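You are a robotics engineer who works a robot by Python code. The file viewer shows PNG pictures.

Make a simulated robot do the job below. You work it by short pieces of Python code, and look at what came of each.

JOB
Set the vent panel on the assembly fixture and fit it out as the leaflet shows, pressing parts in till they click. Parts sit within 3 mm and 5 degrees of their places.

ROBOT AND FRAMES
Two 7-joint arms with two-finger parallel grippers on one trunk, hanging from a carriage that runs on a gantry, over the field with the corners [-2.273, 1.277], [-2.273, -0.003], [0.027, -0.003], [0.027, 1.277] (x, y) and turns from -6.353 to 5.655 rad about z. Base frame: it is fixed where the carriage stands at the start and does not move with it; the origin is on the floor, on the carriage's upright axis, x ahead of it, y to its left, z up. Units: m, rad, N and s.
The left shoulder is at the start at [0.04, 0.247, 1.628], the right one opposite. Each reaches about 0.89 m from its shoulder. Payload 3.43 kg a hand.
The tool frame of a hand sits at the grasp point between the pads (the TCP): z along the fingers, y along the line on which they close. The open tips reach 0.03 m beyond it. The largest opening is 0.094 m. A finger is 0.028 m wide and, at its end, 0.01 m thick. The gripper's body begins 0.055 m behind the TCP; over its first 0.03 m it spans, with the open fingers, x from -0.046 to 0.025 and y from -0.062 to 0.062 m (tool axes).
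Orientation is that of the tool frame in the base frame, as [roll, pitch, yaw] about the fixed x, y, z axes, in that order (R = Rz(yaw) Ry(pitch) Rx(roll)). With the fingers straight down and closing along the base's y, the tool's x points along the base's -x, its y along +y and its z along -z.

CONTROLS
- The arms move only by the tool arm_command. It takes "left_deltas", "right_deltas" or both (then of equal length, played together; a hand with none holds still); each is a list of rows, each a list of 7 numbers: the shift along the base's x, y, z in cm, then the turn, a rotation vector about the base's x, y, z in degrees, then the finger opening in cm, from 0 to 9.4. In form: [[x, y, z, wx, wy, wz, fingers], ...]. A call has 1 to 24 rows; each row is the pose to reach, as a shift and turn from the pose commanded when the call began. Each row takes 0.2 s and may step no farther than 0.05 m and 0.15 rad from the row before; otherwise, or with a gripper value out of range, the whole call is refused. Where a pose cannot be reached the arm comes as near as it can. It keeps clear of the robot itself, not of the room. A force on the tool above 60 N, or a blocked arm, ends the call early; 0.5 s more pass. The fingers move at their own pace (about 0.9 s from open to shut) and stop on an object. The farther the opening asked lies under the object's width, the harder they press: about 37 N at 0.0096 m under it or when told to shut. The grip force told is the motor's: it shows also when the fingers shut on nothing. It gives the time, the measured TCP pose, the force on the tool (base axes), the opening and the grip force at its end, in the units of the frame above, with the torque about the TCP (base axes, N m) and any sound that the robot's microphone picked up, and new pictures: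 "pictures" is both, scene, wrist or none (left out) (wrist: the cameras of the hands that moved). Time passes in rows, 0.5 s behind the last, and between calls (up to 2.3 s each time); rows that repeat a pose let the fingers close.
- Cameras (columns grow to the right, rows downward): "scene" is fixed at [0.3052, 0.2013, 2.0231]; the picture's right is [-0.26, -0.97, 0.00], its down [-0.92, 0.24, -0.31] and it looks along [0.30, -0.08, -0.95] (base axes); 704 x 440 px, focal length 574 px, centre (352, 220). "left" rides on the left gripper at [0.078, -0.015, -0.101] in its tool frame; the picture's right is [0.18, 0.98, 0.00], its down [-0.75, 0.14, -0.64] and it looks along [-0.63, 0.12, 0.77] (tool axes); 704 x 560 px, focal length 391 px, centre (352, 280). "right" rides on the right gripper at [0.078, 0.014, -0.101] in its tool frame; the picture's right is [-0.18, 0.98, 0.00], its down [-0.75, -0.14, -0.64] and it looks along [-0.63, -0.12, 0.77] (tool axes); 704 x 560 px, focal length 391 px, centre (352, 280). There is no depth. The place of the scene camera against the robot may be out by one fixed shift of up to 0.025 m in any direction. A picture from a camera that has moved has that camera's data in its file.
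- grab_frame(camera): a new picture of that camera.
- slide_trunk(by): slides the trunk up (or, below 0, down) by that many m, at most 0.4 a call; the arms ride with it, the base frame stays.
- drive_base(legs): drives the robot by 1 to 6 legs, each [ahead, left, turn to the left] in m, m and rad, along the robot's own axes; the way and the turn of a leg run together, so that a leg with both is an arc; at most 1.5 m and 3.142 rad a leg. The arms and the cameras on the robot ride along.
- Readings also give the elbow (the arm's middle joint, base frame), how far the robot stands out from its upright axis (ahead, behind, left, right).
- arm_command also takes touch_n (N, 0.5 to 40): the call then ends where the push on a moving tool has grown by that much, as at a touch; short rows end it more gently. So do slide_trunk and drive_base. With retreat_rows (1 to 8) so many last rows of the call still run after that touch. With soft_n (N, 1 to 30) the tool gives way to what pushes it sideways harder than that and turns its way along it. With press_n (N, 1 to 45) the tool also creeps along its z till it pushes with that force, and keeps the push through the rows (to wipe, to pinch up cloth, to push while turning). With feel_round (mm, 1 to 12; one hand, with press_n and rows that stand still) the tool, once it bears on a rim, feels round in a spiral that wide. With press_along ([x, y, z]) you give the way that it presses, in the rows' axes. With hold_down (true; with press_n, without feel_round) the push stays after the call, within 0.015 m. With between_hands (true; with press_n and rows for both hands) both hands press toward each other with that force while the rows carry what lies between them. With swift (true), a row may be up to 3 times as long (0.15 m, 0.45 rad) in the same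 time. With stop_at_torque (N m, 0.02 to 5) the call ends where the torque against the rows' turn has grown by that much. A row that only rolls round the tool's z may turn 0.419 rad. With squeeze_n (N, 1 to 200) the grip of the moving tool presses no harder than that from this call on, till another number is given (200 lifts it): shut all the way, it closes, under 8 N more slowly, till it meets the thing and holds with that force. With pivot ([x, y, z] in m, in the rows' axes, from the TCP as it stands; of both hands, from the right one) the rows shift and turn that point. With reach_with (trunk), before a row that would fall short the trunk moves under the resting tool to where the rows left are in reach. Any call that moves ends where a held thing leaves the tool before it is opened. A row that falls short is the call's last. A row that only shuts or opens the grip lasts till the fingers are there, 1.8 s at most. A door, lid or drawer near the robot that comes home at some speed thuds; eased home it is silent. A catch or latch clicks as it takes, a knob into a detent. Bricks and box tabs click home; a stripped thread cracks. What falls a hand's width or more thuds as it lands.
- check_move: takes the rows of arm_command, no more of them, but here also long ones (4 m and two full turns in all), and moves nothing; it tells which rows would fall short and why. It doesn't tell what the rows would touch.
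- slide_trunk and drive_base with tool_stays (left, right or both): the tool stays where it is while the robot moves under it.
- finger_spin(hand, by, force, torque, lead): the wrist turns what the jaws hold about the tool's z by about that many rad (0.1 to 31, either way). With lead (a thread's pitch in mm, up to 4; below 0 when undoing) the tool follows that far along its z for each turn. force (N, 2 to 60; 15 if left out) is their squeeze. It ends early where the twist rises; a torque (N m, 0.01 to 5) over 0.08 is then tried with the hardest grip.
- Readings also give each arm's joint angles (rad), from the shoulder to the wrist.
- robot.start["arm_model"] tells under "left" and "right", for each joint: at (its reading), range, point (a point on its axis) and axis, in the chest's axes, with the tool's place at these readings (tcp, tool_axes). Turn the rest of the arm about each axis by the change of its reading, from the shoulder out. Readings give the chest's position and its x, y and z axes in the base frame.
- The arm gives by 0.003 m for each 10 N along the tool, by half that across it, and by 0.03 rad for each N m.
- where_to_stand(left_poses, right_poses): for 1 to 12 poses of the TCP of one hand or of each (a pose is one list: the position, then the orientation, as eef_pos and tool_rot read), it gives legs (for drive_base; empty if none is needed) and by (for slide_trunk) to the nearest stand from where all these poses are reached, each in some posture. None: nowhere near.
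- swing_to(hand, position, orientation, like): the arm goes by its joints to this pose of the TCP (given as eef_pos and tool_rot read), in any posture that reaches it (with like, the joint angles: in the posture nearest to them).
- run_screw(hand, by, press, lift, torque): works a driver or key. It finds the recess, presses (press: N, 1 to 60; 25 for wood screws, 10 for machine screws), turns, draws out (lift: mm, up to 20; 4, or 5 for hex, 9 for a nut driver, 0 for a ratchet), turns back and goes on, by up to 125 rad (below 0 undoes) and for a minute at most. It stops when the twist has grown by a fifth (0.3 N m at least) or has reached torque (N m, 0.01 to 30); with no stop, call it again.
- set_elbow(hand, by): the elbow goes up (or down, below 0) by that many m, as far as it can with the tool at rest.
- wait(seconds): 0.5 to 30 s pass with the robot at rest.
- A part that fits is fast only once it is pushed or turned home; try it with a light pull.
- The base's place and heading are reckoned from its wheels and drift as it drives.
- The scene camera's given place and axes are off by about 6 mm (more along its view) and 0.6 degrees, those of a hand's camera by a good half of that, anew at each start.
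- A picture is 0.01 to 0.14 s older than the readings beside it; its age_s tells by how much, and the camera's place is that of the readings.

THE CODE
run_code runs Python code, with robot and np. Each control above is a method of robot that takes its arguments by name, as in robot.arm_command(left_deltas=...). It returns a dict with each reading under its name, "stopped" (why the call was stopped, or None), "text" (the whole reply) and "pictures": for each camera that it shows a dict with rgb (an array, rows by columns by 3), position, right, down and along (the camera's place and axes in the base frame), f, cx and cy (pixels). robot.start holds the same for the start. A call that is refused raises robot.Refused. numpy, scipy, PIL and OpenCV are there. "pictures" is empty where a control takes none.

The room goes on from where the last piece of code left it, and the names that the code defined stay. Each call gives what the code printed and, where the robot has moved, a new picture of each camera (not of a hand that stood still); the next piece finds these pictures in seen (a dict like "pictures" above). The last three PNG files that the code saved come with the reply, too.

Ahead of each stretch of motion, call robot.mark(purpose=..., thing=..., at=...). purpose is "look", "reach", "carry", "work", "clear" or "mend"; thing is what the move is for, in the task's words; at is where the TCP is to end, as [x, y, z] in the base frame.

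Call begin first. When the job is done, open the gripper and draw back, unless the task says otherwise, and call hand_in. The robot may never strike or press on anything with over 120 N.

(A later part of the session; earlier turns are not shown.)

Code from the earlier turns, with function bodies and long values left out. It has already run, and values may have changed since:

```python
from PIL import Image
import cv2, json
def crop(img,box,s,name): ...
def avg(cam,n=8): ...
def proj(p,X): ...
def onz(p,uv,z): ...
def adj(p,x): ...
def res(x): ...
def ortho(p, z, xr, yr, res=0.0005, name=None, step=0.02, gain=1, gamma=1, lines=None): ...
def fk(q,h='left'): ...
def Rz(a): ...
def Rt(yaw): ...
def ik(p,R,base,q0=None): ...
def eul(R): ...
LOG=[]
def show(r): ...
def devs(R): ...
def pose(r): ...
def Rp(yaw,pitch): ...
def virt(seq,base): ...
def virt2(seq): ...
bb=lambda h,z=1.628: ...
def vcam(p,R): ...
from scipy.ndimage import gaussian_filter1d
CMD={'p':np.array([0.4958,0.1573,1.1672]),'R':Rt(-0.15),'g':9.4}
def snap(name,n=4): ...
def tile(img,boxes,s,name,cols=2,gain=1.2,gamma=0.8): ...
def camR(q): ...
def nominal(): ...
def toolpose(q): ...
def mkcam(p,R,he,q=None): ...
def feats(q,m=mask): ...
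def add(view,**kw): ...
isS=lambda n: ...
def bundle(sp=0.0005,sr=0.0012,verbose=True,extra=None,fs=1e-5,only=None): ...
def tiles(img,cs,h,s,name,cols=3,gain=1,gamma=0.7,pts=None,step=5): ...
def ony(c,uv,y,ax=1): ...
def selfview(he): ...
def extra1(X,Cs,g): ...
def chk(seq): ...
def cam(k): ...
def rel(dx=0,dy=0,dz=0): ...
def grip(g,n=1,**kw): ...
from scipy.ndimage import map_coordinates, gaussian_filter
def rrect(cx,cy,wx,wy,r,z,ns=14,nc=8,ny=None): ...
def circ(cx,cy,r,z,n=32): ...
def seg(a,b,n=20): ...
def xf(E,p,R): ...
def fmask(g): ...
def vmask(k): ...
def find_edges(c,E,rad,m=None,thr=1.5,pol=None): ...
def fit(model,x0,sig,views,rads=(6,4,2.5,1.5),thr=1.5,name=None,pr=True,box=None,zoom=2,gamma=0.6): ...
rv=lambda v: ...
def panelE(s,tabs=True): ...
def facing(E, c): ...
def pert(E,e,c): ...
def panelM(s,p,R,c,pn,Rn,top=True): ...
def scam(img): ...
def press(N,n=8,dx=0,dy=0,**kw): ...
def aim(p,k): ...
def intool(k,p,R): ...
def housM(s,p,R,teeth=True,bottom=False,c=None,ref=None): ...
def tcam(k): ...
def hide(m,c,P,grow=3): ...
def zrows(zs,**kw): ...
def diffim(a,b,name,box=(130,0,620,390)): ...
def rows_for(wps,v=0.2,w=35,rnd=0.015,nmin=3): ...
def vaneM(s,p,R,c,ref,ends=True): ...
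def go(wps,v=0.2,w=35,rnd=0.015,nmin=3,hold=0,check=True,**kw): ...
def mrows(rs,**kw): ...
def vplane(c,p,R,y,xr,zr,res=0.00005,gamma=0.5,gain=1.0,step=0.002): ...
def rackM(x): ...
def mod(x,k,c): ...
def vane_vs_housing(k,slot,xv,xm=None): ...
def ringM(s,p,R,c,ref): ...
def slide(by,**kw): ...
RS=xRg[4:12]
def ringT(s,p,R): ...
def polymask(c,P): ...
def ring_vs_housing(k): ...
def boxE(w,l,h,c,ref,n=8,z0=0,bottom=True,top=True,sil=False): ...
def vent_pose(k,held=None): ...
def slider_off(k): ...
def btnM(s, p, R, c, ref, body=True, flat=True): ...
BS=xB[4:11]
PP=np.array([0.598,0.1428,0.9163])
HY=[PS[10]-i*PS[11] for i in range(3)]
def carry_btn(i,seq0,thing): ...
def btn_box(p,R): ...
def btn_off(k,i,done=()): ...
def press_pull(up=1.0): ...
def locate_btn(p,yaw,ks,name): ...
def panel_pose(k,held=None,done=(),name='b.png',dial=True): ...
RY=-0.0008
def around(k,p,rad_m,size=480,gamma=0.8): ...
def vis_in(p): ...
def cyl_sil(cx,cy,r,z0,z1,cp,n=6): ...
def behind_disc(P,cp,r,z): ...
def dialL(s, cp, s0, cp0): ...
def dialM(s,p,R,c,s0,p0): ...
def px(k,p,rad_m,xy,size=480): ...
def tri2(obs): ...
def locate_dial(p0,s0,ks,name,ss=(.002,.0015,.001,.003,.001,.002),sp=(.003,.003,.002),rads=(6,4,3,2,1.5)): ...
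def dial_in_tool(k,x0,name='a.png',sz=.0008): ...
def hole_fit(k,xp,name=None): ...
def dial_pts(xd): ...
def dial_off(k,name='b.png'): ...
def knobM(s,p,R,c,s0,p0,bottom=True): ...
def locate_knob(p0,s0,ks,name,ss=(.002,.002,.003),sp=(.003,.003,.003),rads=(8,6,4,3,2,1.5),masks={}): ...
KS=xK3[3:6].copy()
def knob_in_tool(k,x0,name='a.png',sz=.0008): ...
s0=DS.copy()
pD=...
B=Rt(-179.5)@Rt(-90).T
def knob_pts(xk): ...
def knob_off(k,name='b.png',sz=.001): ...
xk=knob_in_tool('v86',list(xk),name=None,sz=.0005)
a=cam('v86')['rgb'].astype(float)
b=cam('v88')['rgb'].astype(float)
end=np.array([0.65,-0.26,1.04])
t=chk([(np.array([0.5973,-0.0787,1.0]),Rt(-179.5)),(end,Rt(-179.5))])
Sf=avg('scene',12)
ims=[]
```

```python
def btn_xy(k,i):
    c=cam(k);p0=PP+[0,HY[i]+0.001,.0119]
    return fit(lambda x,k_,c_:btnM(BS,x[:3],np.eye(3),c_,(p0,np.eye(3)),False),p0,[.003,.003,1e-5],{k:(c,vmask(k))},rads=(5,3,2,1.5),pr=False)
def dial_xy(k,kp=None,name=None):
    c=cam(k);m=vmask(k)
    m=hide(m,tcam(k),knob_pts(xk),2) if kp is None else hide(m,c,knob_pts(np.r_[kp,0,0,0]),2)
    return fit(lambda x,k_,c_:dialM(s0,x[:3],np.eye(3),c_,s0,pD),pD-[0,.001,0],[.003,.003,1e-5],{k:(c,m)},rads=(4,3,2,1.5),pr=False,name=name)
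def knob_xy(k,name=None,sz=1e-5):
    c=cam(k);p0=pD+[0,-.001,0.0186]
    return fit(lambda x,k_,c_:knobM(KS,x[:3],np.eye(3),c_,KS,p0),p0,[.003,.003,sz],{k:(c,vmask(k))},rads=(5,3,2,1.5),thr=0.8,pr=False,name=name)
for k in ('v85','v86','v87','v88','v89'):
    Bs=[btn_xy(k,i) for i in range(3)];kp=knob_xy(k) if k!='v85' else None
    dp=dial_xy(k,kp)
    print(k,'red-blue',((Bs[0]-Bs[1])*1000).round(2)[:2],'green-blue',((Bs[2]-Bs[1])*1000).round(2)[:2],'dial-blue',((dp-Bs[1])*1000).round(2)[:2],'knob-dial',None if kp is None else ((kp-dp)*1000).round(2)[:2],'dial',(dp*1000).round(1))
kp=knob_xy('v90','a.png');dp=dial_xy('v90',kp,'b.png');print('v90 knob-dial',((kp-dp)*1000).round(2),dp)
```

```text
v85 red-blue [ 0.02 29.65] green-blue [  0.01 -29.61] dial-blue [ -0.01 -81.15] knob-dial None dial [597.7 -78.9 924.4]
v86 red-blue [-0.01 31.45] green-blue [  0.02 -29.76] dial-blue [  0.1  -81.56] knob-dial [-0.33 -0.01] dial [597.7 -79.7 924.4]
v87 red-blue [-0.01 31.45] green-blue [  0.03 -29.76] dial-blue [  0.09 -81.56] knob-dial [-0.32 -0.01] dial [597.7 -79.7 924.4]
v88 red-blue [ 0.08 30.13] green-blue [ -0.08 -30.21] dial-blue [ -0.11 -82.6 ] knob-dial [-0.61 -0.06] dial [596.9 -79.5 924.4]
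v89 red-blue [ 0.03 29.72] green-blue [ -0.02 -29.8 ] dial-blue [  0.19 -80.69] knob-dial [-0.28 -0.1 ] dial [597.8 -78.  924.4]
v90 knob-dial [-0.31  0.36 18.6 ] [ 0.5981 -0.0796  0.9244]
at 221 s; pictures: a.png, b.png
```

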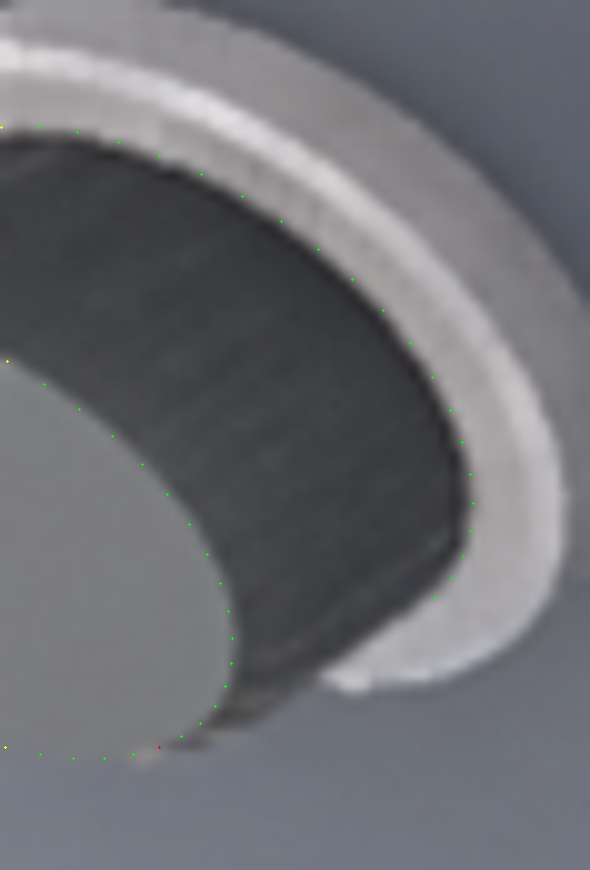

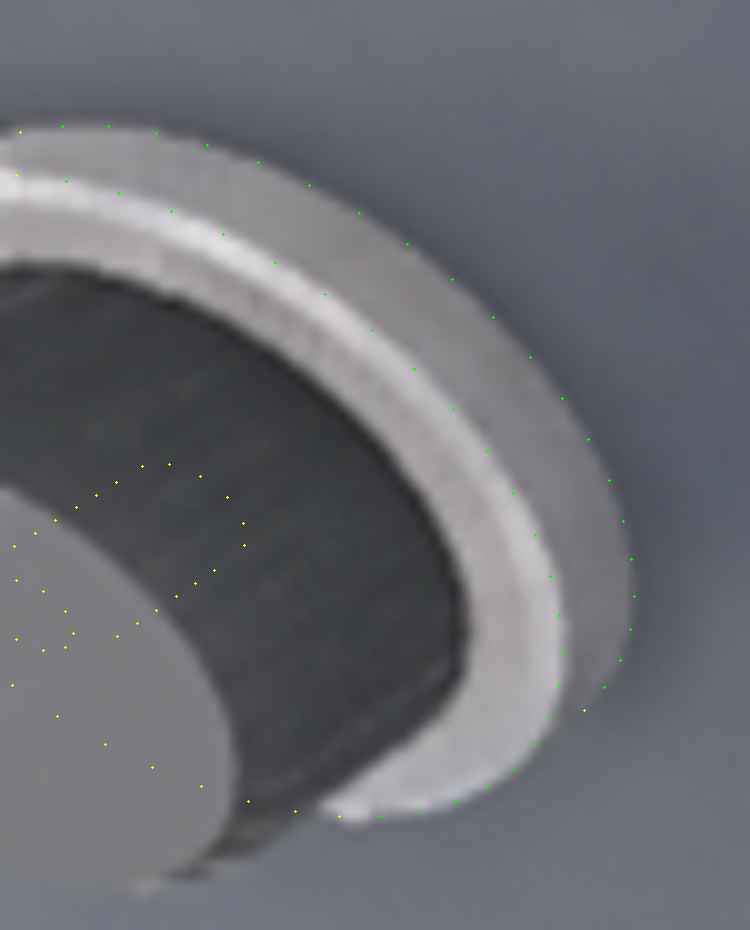

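```python
ks=['v85','v86','v89','v90']
def endM(g):
    xa,xb_,ye,zt,yp,xp=g
    return np.vstack([seg([xa+.002,ye,zt],[xb_-.002,ye,zt],16),seg([xa,ye+.002,zt],[xa,ye+.016,zt],12),seg([xb_,ye+.002,0.890],[xb_,ye+.02,0.890],12)])
c=cam('v85')
print(onz(c,np.array([505,198.]),.894),onz(c,np.array([489,236.]),.894))
# plane-to-plane picture matching on the tab (moves with the panel) and on the dial's top
def patch(k,x0,x1,y0,y1,z,res=0.0002):
    c=cam(k);X,Y=np.meshgrid(np.arange(x0,x1,res),np.arange(y0,y1,res));uv=proj(c,np.c_[X.ravel(),Y.ravel(),np.full(X.size,z)])-0.5
    return map_coordinates(np.asarray(c['rgb'],float).mean(2),[uv[:,1],uv[:,0]],order=1,mode='nearest').reshape(X.shape)
def edge_y(k,x0,x1,y0,y1,z):
    p=patch(k,x0,x1,y0,y1,z).mean(1);g=abs(gaussian_filter1d(p,2,order=1));i=g[3:-3].argmax()+3;return (y0+0.0002*(i+0.5*(g[i-1]-g[i+1])/(g[i-1]-2*g[i]+g[i+1])))*1000
for k in ks:
    kp=knob_xy(k) if k!='v85' else None;dp=dial_xy(k,kp)
    print(k,'dial y %.2f'%(dp[1]*1000),'tab end %.2f'%edge_y(k,.575,.591,-.168,-.157,.893),'plate end %.2f'%edge_y(k,.60,.65,-.175,-.165,.888),'rack edge %.2f'%edge_y(k,.55,.6,-.245,-.232,.806),'tcp z',cam(k)['tp'][2].round(4))
cS=dict(cam('S'));cS.pop('sm',None);cS['rgb']=avg('scene',20)['rgb']
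Bs=[]
for i in range(3):
    p0=PP+[0,HY[i]+0.001,.0119];Bs.append(fit(lambda x,k_,c_:btnM(BS,x[:3],np.eye(3),c_,(p0,np.eye(3)),False),p0,[.003,.003,1e-5],{'S':(cS,None)},rads=(2,1.5),pr=False))
p0=pD+[0,-.001,0.0186]
kp=fit(lambda x,k_,c_:knobM(KS,x[:3],np.eye(3),c_,KS,p0)[48:],p0,[.003,.003,1e-5],{'S':(cS,None)},rads=(2,1.5),pr=False)
print('scene',[(b*1000).round(2) for b in Bs],(kp*1000).round(2))
Image.fromarray(np.hstack([np.clip(patch(k,.55,.66,-.18,-.05,.893,0.0003),0,255).astype(np.uint8) for k in ks])).save('a.png')
```

```text
[ 0.5957 -0.159   0.894 ] [ 0.572  -0.1608  0.894 ]
v85 dial y -78.91 tab end -161.67 plate end -167.42 rack edge -235.05 tcp z 0.9816
v86 dial y -79.69 tab end -162.97 plate end -168.78 rack edge -236.42 tcp z 0.9611
v89 dial y -77.97 tab end -161.44 plate end -167.56 rack edge -234.95 tcp z 0.9606
v90 dial y -79.65 tab end -162.70 plate end -168.00 rack edge -237.33 tcp z 1.0372
scene [array([596.8 ,  33.53, 928.2 ]), array([596.69,   3.62, 928.2 ]), array([596.68, -26.09, 928.2 ])] [597.21 -78.78 942.97]
at 221 s; pictures: a.png
```

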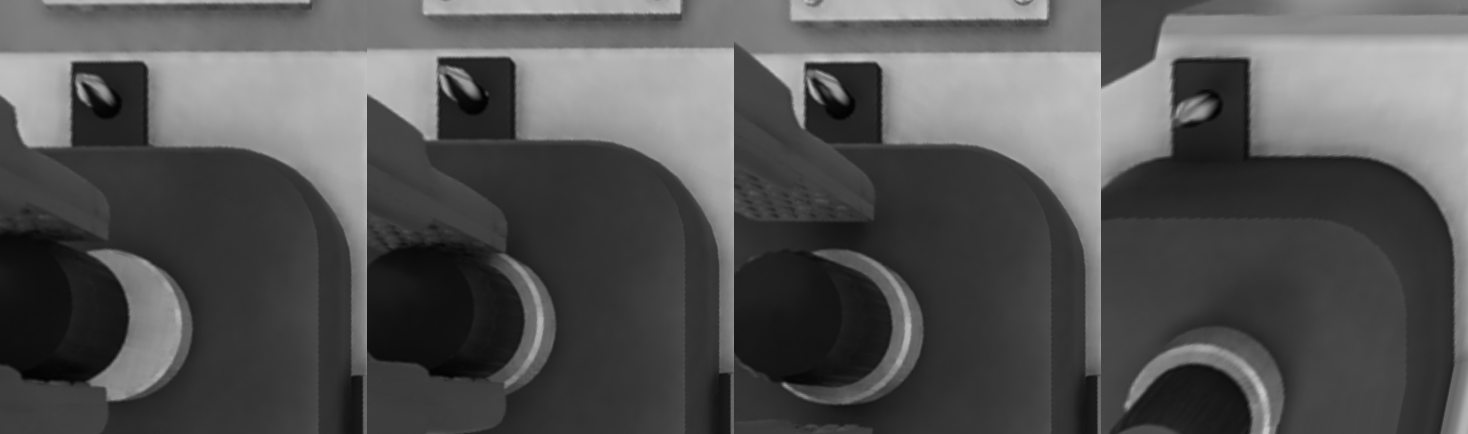

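```python
robot.mark(purpose='mend',thing='knob',at=[0.5973,-0.0787,0.9614])
r=go([(np.array([0.5975,-0.0795,1.0]),None,4.2),(np.array([0.5975,-0.0787,0.9618]),None,4.2)],v=0.15,rnd=0.008)
snap('v91');c=cam('v91')
kp=knob_xy('v91',sz=.001);dp=dial_xy('v91',kp);print('knob - tcp',((kp-c['tp'])*1000).round(2),'held was',(B@xk[:3]*1000).round(2))
Bs=[btn_xy('v91',i) for i in range(3)]
print('green-blue',((Bs[2]-Bs[1])*1000).round(2),'dial-blue',((dp-Bs[1])*1000).round(2),'dial-tab',dp[1]*1000-edge_y('v91',.575,.591,-.168,-.157,.893))
```

```text
time_s: 223.3 | left_eef_pos: [0.5971, -0.0801, 0.9603] | left_force: [0.1, 1.0, -0.2] | left_wrist_torque: [-0.03, 0.0, 0.0] | left_grip_width: 0.0424 | left_gripper_force: 0.0 | left_joint angles: [0.157, -0.147, 0.969, 1.81, -0.815, -1.866, -2.217] | left joints allow a turn about the tool's z of: [1.047, -2.094] | robot x, y, heading: [0.0224, 0.0039, -1.083] | chest position: [0.0222, 0.0027, 1.4339]
   rot dev (deg, about base x,y / yaw): [   0.09   -0.17 -179.43]
   cmd [ 0.5975 -0.0787  0.9618] meas-cmd mm [-0.4 -1.4 -1.5]
knob - tcp [ -0.68   1.1  -19.28] held was [  0.4   -0.22 -18.5 ]
green-blue [ -0.03 -29.37   0.  ] dial-blue [ -1.11 -80.93  -3.83] dial-tab 81.95478115384964
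at 223 s; pictures: scene, left
```

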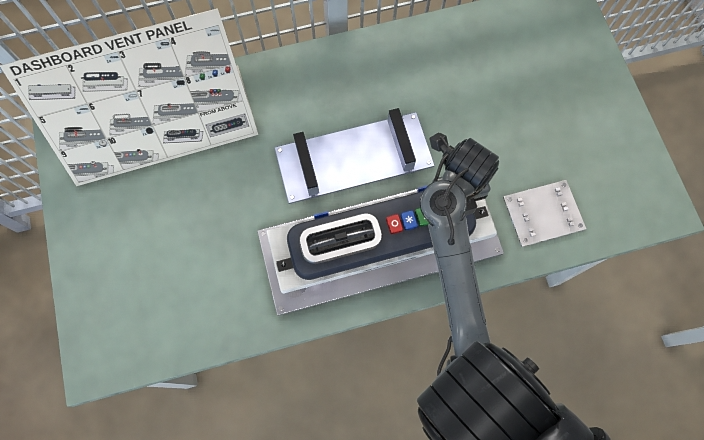

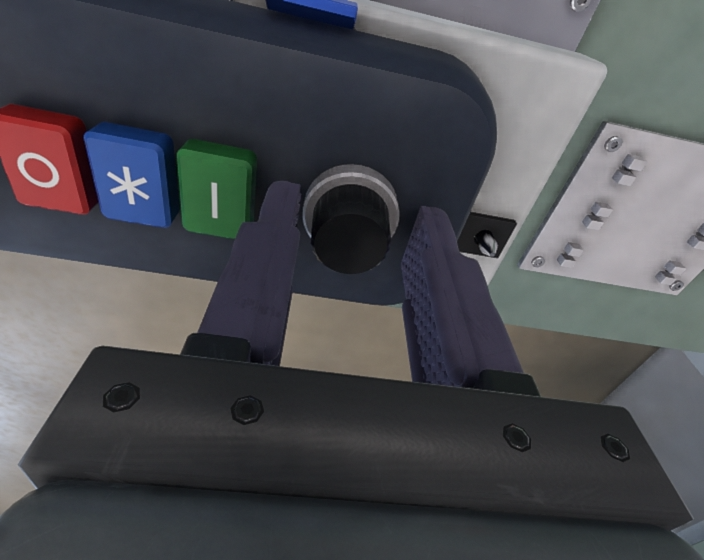

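```python
r=show(robot.arm_command(left_deltas=[[0,0.1,0,0,0,0,3.7],[0,0.1,0,0,0,0,0]],squeeze_n=14));CMD['p']=CMD['p']+[0,0.001,0];CMD['g']=0
snap('v92')
def shifts(k0,k1):
    a=cam(k0)['rgb'].astype(float);b=cam(k1)['rgb'].astype(float)
    for nm,bx in (('dial rim',(325,150,395,182)),('knob',(330,255,380,285)),('buttons',(80,110,250,250)),('tab',(465,205,525,262)),('rack',(520,110,700,300))):
        A=a[bx[1]:bx[3],bx[0]:bx[2]].mean(2).astype(np.float32);B_=b[bx[1]:bx[3],bx[0]:bx[2]].mean(2).astype(np.float32)
        W=np.eye(2,3,dtype=np.float32)
        try:print(nm,cv2.findTransformECC(A,B_,W,cv2.MOTION_TRANSLATION)[1][:,2].round(2),end='; ')
        except Exception: print(nm,'?',end='; ')
    print()
shifts('v91','v92')
```

```text
time_s: 225.3 | left_eef_pos: [0.5975, -0.0789, 0.9622] | left_force: [0.2, -0.5, 0.1] | left_wrist_torque: [-0.03, -0.01, -0.01] | left_grip_width: 0.0289 | left_gripper_force: 10.8 | left_joint angles: [0.157, -0.15, 0.972, 1.815, -0.815, -1.868, -2.22] | left joints allow a turn about the tool's z of: [1.047, -2.094] | robot x, y, heading: [0.0224, 0.0039, -1.083] | chest position: [0.0223, 0.0027, 1.4339]
   rot dev (deg, about base x,y / yaw): [   0.09   -0.29 -179.43]
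dial rim [ 3.88 -0.66]; knob [ 3.19 -0.5 ]; buttons [ 3.36 -0.64]; tab [ 2.9  -0.42]; rack [ 2.17 -0.29];
at 225 s; pictures: scene, left
```

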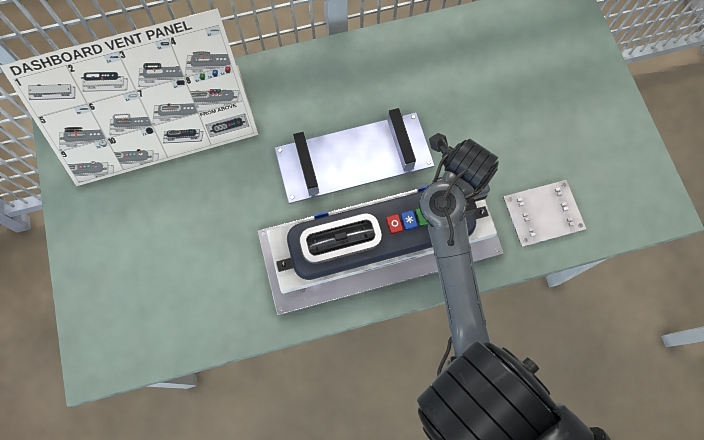

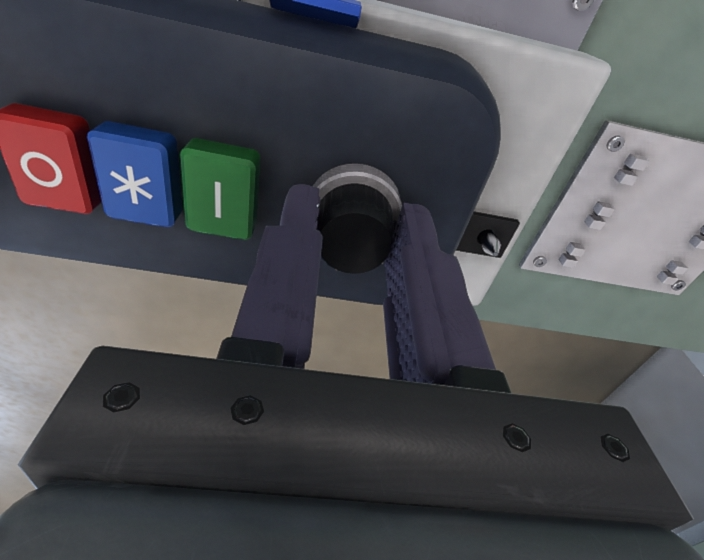

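```python
robot.mark(purpose='work',thing='knob',at=list(CMD['p']))
r=mrows([(0,0,-2),(0,0,-3.2),(0,0,-0.8),(0,0,1.6),(0,0,1.6),(0,0,1.6)])
snap('v93');shifts('v92','v93')
```

```text
time_s: 227.1 | left_eef_pos: [0.5965, -0.0784, 0.9625] | left_force: [2.8, 0.0, -2.9] | left_mean force: [1.94, -0.82, -2.2] | left_wrist_torque: [-0.05, -0.12, 0.08] | left_grip_width: 0.0289 | left_gripper_force: 11.4 | left_joint angles: [0.155, -0.154, 0.974, 1.822, -0.815, -1.869, -2.222] | left joints allow a turn about the tool's z of: [1.047, -1.92] | robot x, y, heading: [0.0223, 0.0039, -1.083] | chest position: [0.0224, 0.0026, 1.4338]
   rot dev (deg, about base x,y / yaw): [  -0.03   -0.29 -179.43]
   cmd [ 0.5975 -0.0777  0.9634]
dial rim [-0.07  0.18]; knob [-0.48  0.13]; buttons [ 0.06 -0.6 ]; tab [0.45 0.11]; rack [ 0.02 -0.83];
at 227 s; pictures: scene
```

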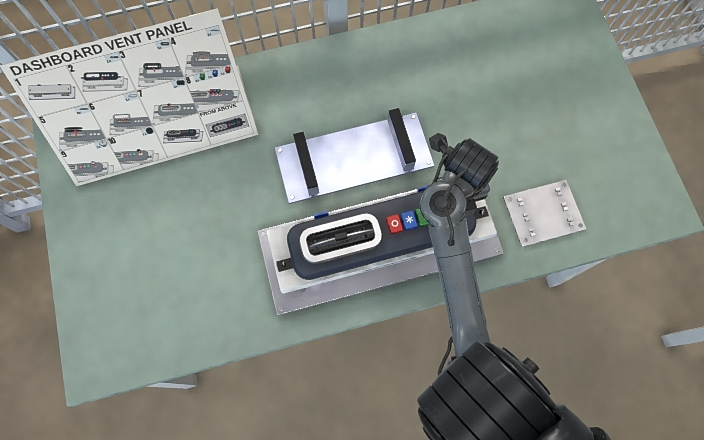

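```python
robot.mark(purpose='clear',thing='knob',at=[0.65,-0.20,1.04])
r=mrows([(0.1,0,-0.8),(0.2,0,-1.6),(0.3,-0.1,-2.2),(0.3,-0.1,-2.2),(0.3,-0.1,-2.2)])
snap('v94');shifts('v92','v94')
```

```text
time_s: 228.6 | left_eef_pos: [0.5959, -0.0798, 0.9618] | left_force: [-0.6, -1.9, 2.7] | left_mean force: [-1.38, -1.82, 2.56] | left_wrist_torque: [0.04, 0.0, 0.02] | left_grip_width: 0.0289 | left_gripper_force: 11.2 | left_joint angles: [0.157, -0.152, 0.976, 1.817, -0.815, -1.868, -2.222] | left joints allow a turn about the tool's z of: [1.047, -2.094] | robot x, y, heading: [0.0224, 0.0039, -1.083] | chest position: [0.0222, 0.0025, 1.4339]
   rot dev (deg, about base x,y / yaw): [  -0.03   -0.17 -179.43]
   cmd [ 0.5978 -0.0778  0.9612]
dial rim [-0.22  0.21]; knob [-0.28  0.12]; buttons [-0.32 -0.23]; tab [-0.12  0.17]; rack [-0.45 -0.03];
at 229 s; pictures: scene
```

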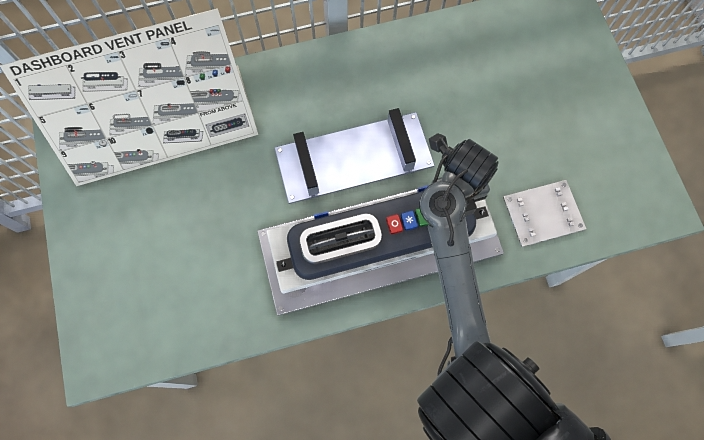

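```python
r=grip(4.4)
snap('v95')
if 'heard' not in r['text']:
    r=go([(np.array([0.5978,-0.0782,1.0]),None,None),(np.array([0.66,-0.20,1.04]),None,7.0)],v=0.17,rnd=0.010)
    snap('v96')
    Sf2=avg('scene',12)
    crop(np.clip(Sf2['rgb'],0,255),(250,160,520,320),5.5,'a.png')
    crop(np.clip(Sf2['rgb'],0,255),(0,0,270,190),5.5,'b.png')
```

```text
time_s: 229.4 | left_eef_pos: [0.5971, -0.0778, 0.9625] | left_force: [-0.4, 0.1, -0.7] | left_mean force: [-1.06, -0.61, 1.52] | left_wrist_torque: [-0.02, -0.03, 0.04] | left_grip_width: 0.0438 | left_gripper_force: 0.1 | left_joint angles: [0.155, -0.15, 0.976, 1.815, -0.815, -1.864, -2.222] | left joints allow a turn about the tool's z of: [1.047, -2.094] | robot x, y, heading: [0.0224, 0.0039, -1.083] | chest position: [0.0223, 0.0027, 1.4338]
   rot dev (deg, about base x,y / yaw): [  -0.09   -0.06 -179.31]
time_s: 231.5 | left_eef_pos: [0.66, -0.199, 1.0387] | left_force: [0.8, 0.4, 0.1] | left_wrist_torque: [0.02, 0.01, -0.01] | left_grip_width: 0.0697 | left_gripper_force: 0.0 | left_joint angles: [0.436, 0.023, 0.744, 1.557, -0.719, -1.995, -2.075] | left joints allow a turn about the tool's z of: [0.873, -1.745] | robot x, y, heading: [0.0224, 0.0039, -1.083] | chest position: [0.0222, 0.0027, 1.4339]
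   rot dev (deg, about base x,y / yaw): [  -0.09   -0.06 -179.43]
   cmd [ 0.66 -0.2   1.04] meas-cmd mm [ 0.   1.  -1.3]
at 231 s; pictures: scene, left, a.png, b.png
```

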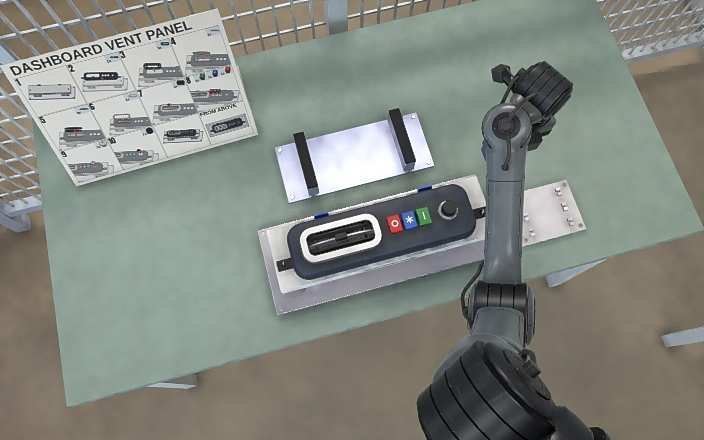

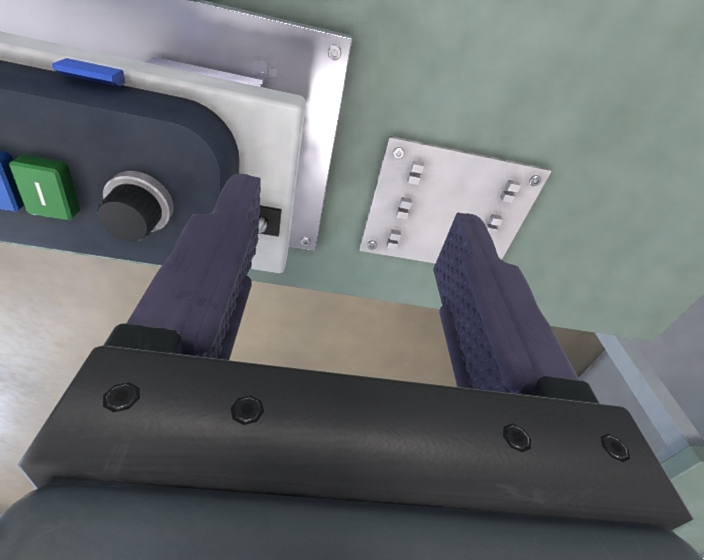

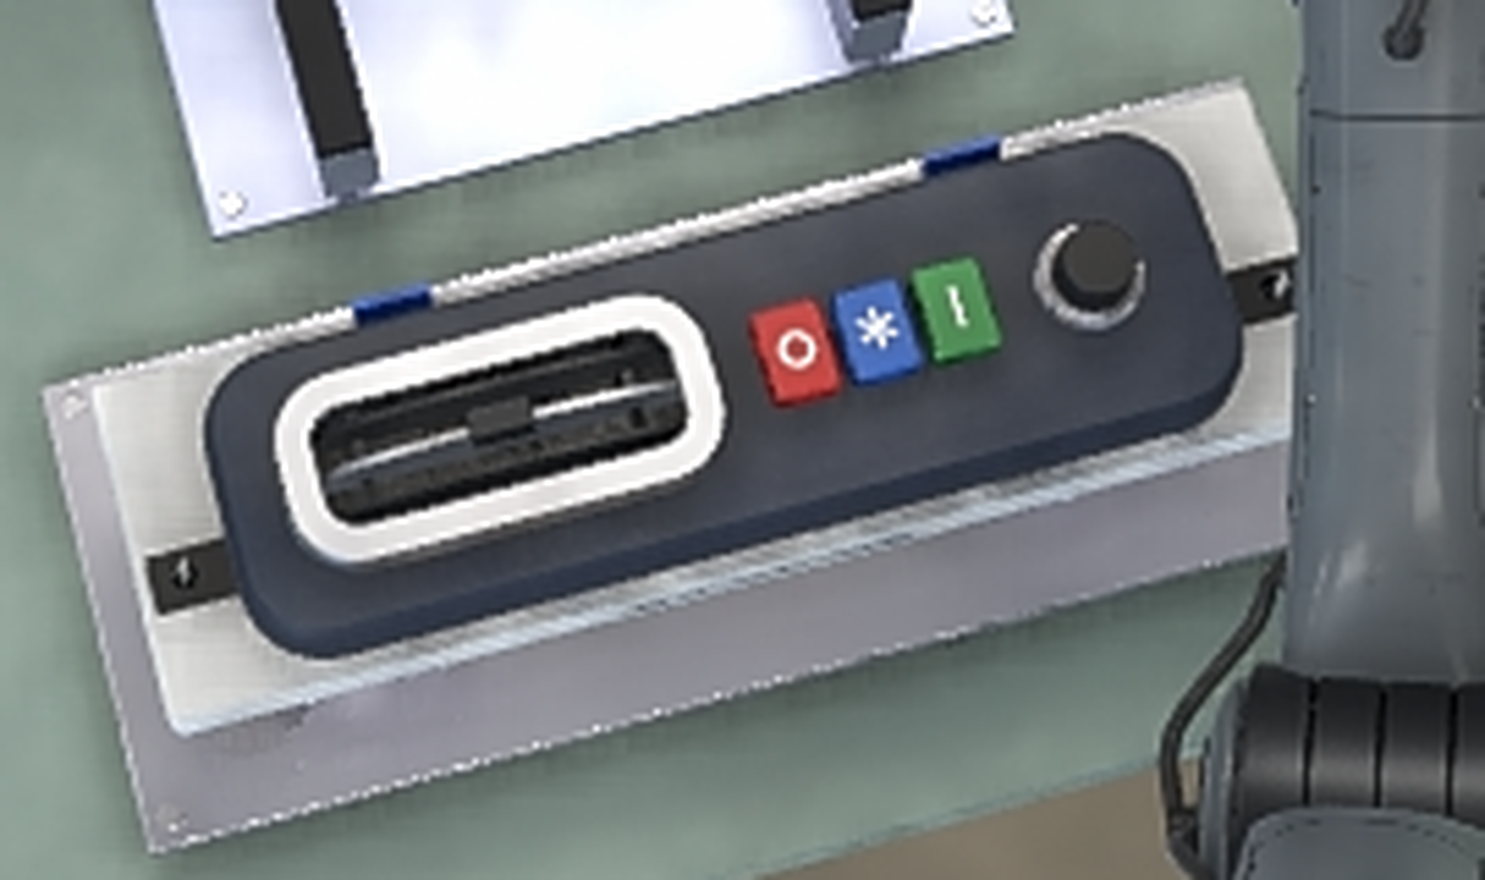

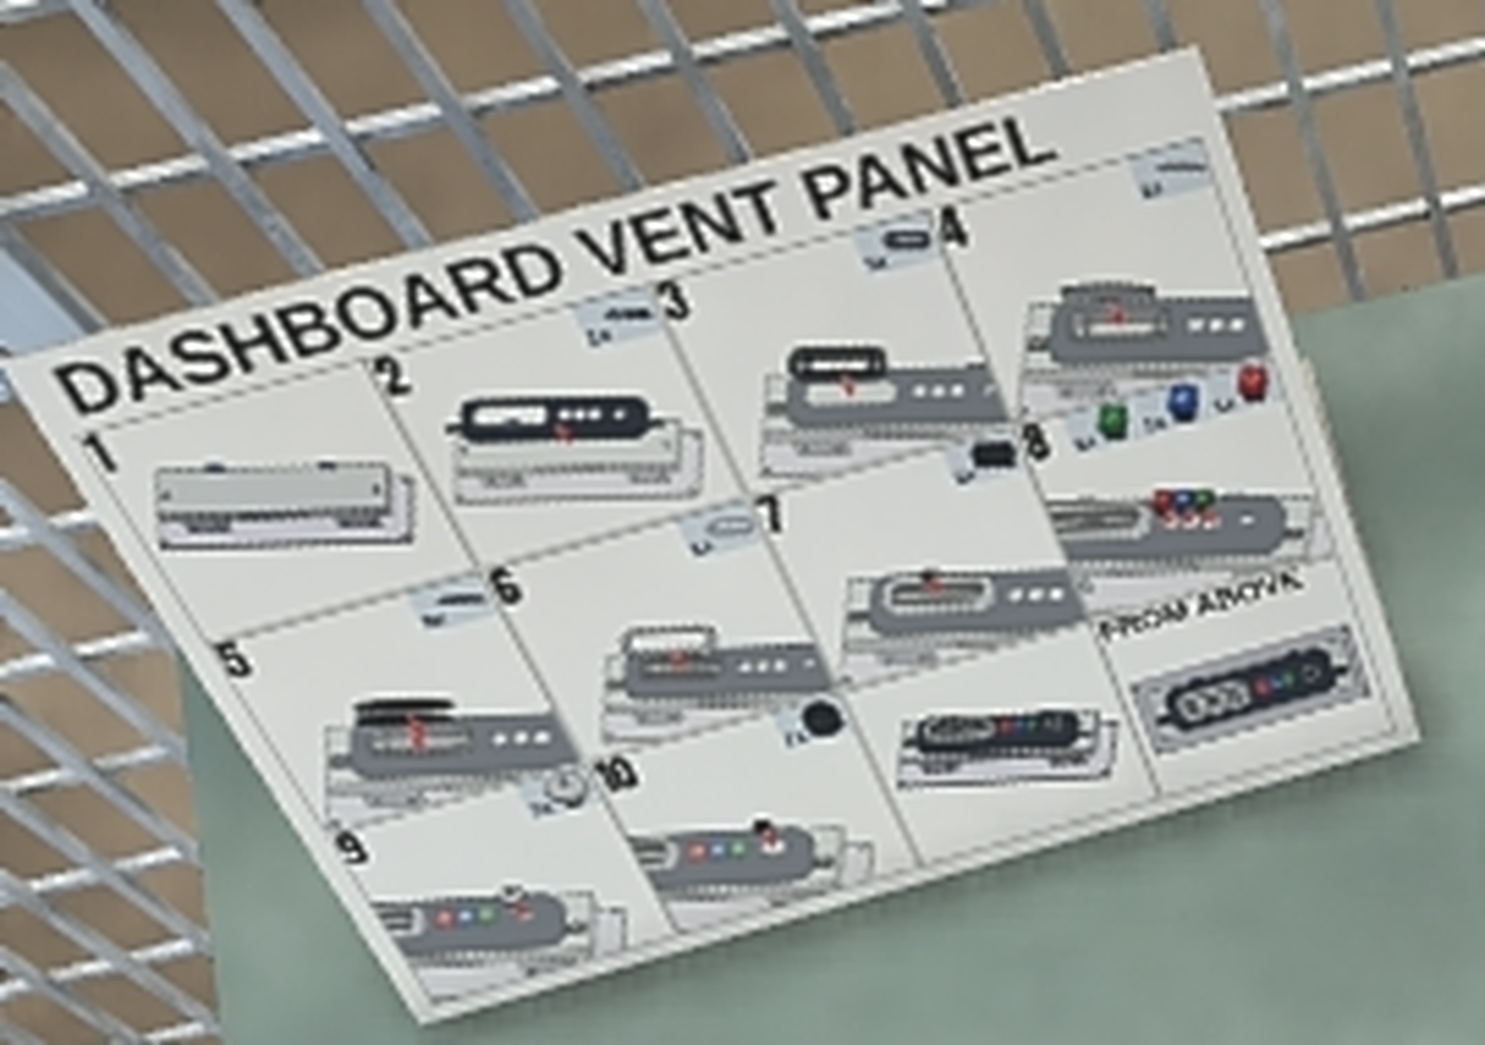

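```python
cS=dict(cam('S'));cS.pop('sm',None);cS['rgb']=avg('scene',20)['rgb']
E=ringT(RS,np.array([0,0,0.]),np.eye(3));pr0=PP+[0,RY,.0136]
xr=fit(lambda x,k_,c_:xf(E,x[:3],rv([0,0,x[3]])),[*pr0,0],[.003,.003,1e-5,.05],{'S':(cS,None)},rads=(2,1.5),pr=False);print('ring',(xr[:3]*1000).round(1),np.degrees(xr[3]).round(2))
for i in range(3):
    p0=PP+[0,HY[i]+0.001,.0119];x=fit(lambda x,k_,c_:btnM(BS,x[:3],rv([0,0,x[3]]),c_,(p0,np.eye(3)),False),[*p0,0],[.003,.003,1e-5,.1],{'S':(cS,None)},rads=(2,1.5),pr=False);print('button',i,(x[:3]*1000).round(1),np.degrees(x[3]).round(1),'hole y',round((PP[1]+HY[i])*1000,1))
kp=knob_xy('v96',sz=.002);dp=dial_xy('v96',kp);print('knob',(kp*1000).round(1),'dial',(dp*1000).round(1))
def oph(z,x0=.565,x1=.630,y0=.06,y1=.23,res=.00012):
    Y,X=np.meshgrid(np.arange(y1,y0,-res),np.arange(x1,x0,-res));uv=proj(cS,np.c_[X.ravel(),Y.ravel(),np.full(X.size,z)])-0.5
    I=np.stack([map_coordinates(np.asarray(cS['rgb'],float)[...,j],[uv[:,1],uv[:,0]],order=3).reshape(X.shape) for j in range(3)],-1)
    I=np.ascontiguousarray((255*(np.clip(I,0,255)/255)**0.55).astype(np.uint8))
    u=int((y1-xr[1])/res);v=int((x1-xr[0])/res);cv2.line(I,(u,0),(u,I.shape[0]),(255,0,0),1);cv2.line(I,(0,v),(I.shape[1],v),(255,0,0),1);return I
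Image.fromarray(np.vstack([oph(0.942),oph(0.932)])).save('a.png')
```

```text
ring [596.6 143.1 929.9] -0.1
button 0 [596.6  33.5 928.2] -0.2 hole y 32.2
button 1 [596.1   3.5 928.2] 0.2 hole y 2.0
button 2 [596.5 -26.1 928.2] -0.8 hole y -28.3
knob [597.3 -77.8 941.7] dial [598.5 -78.7 924.4]
at 231 s; pictures: a.png
```

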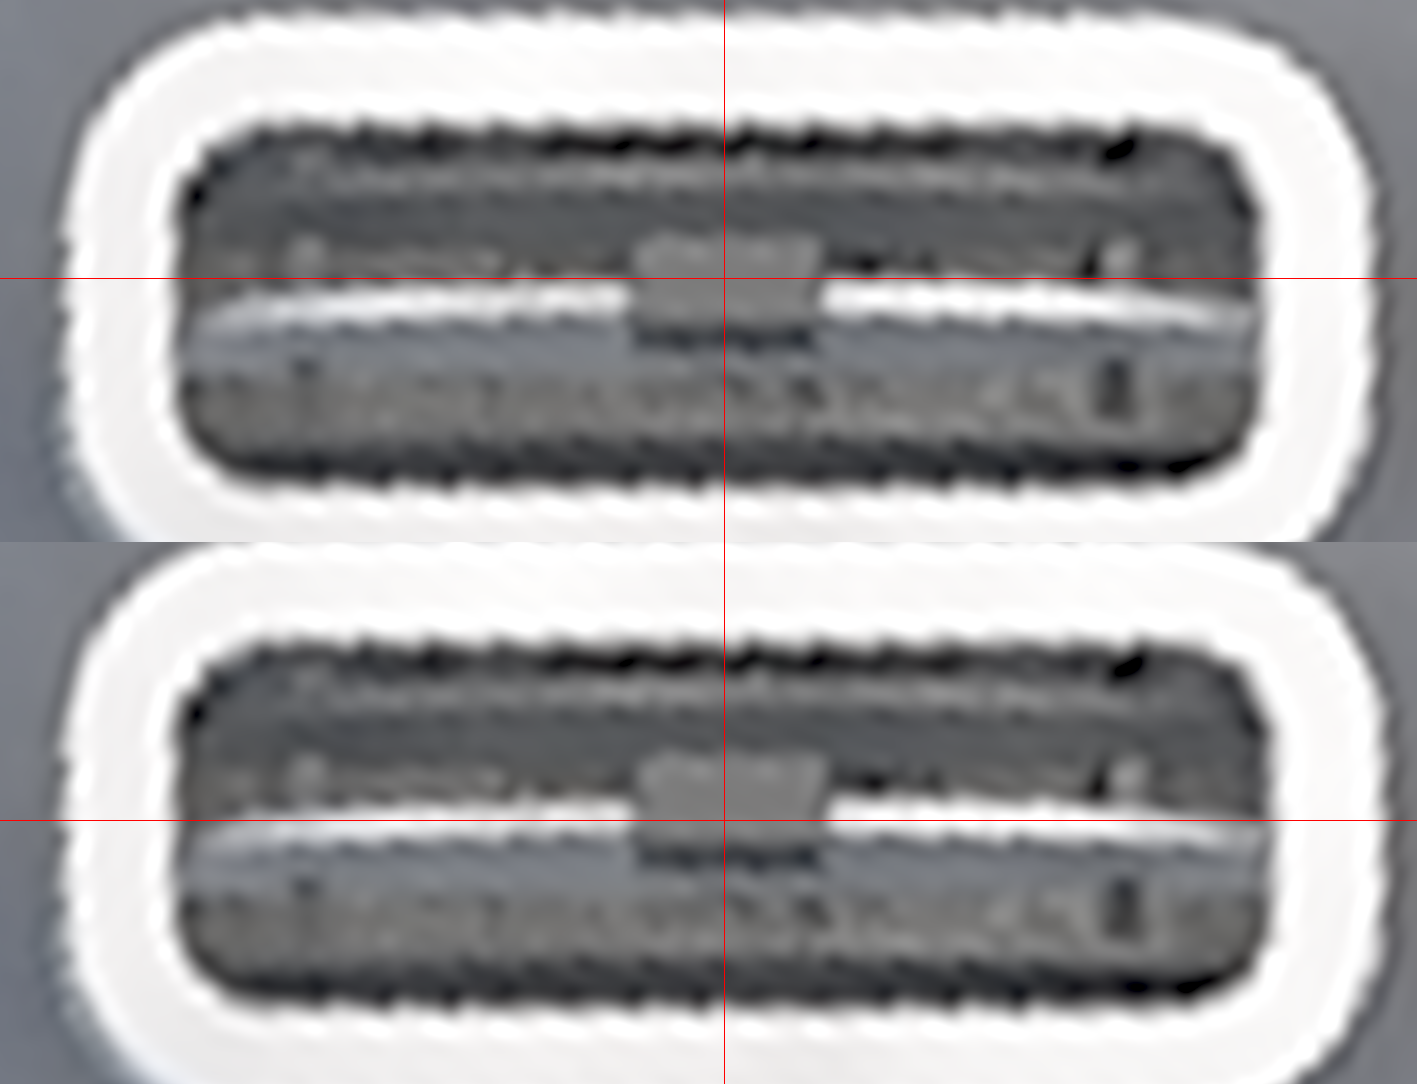

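Request:
hand_in()

```text
Handed in.
```

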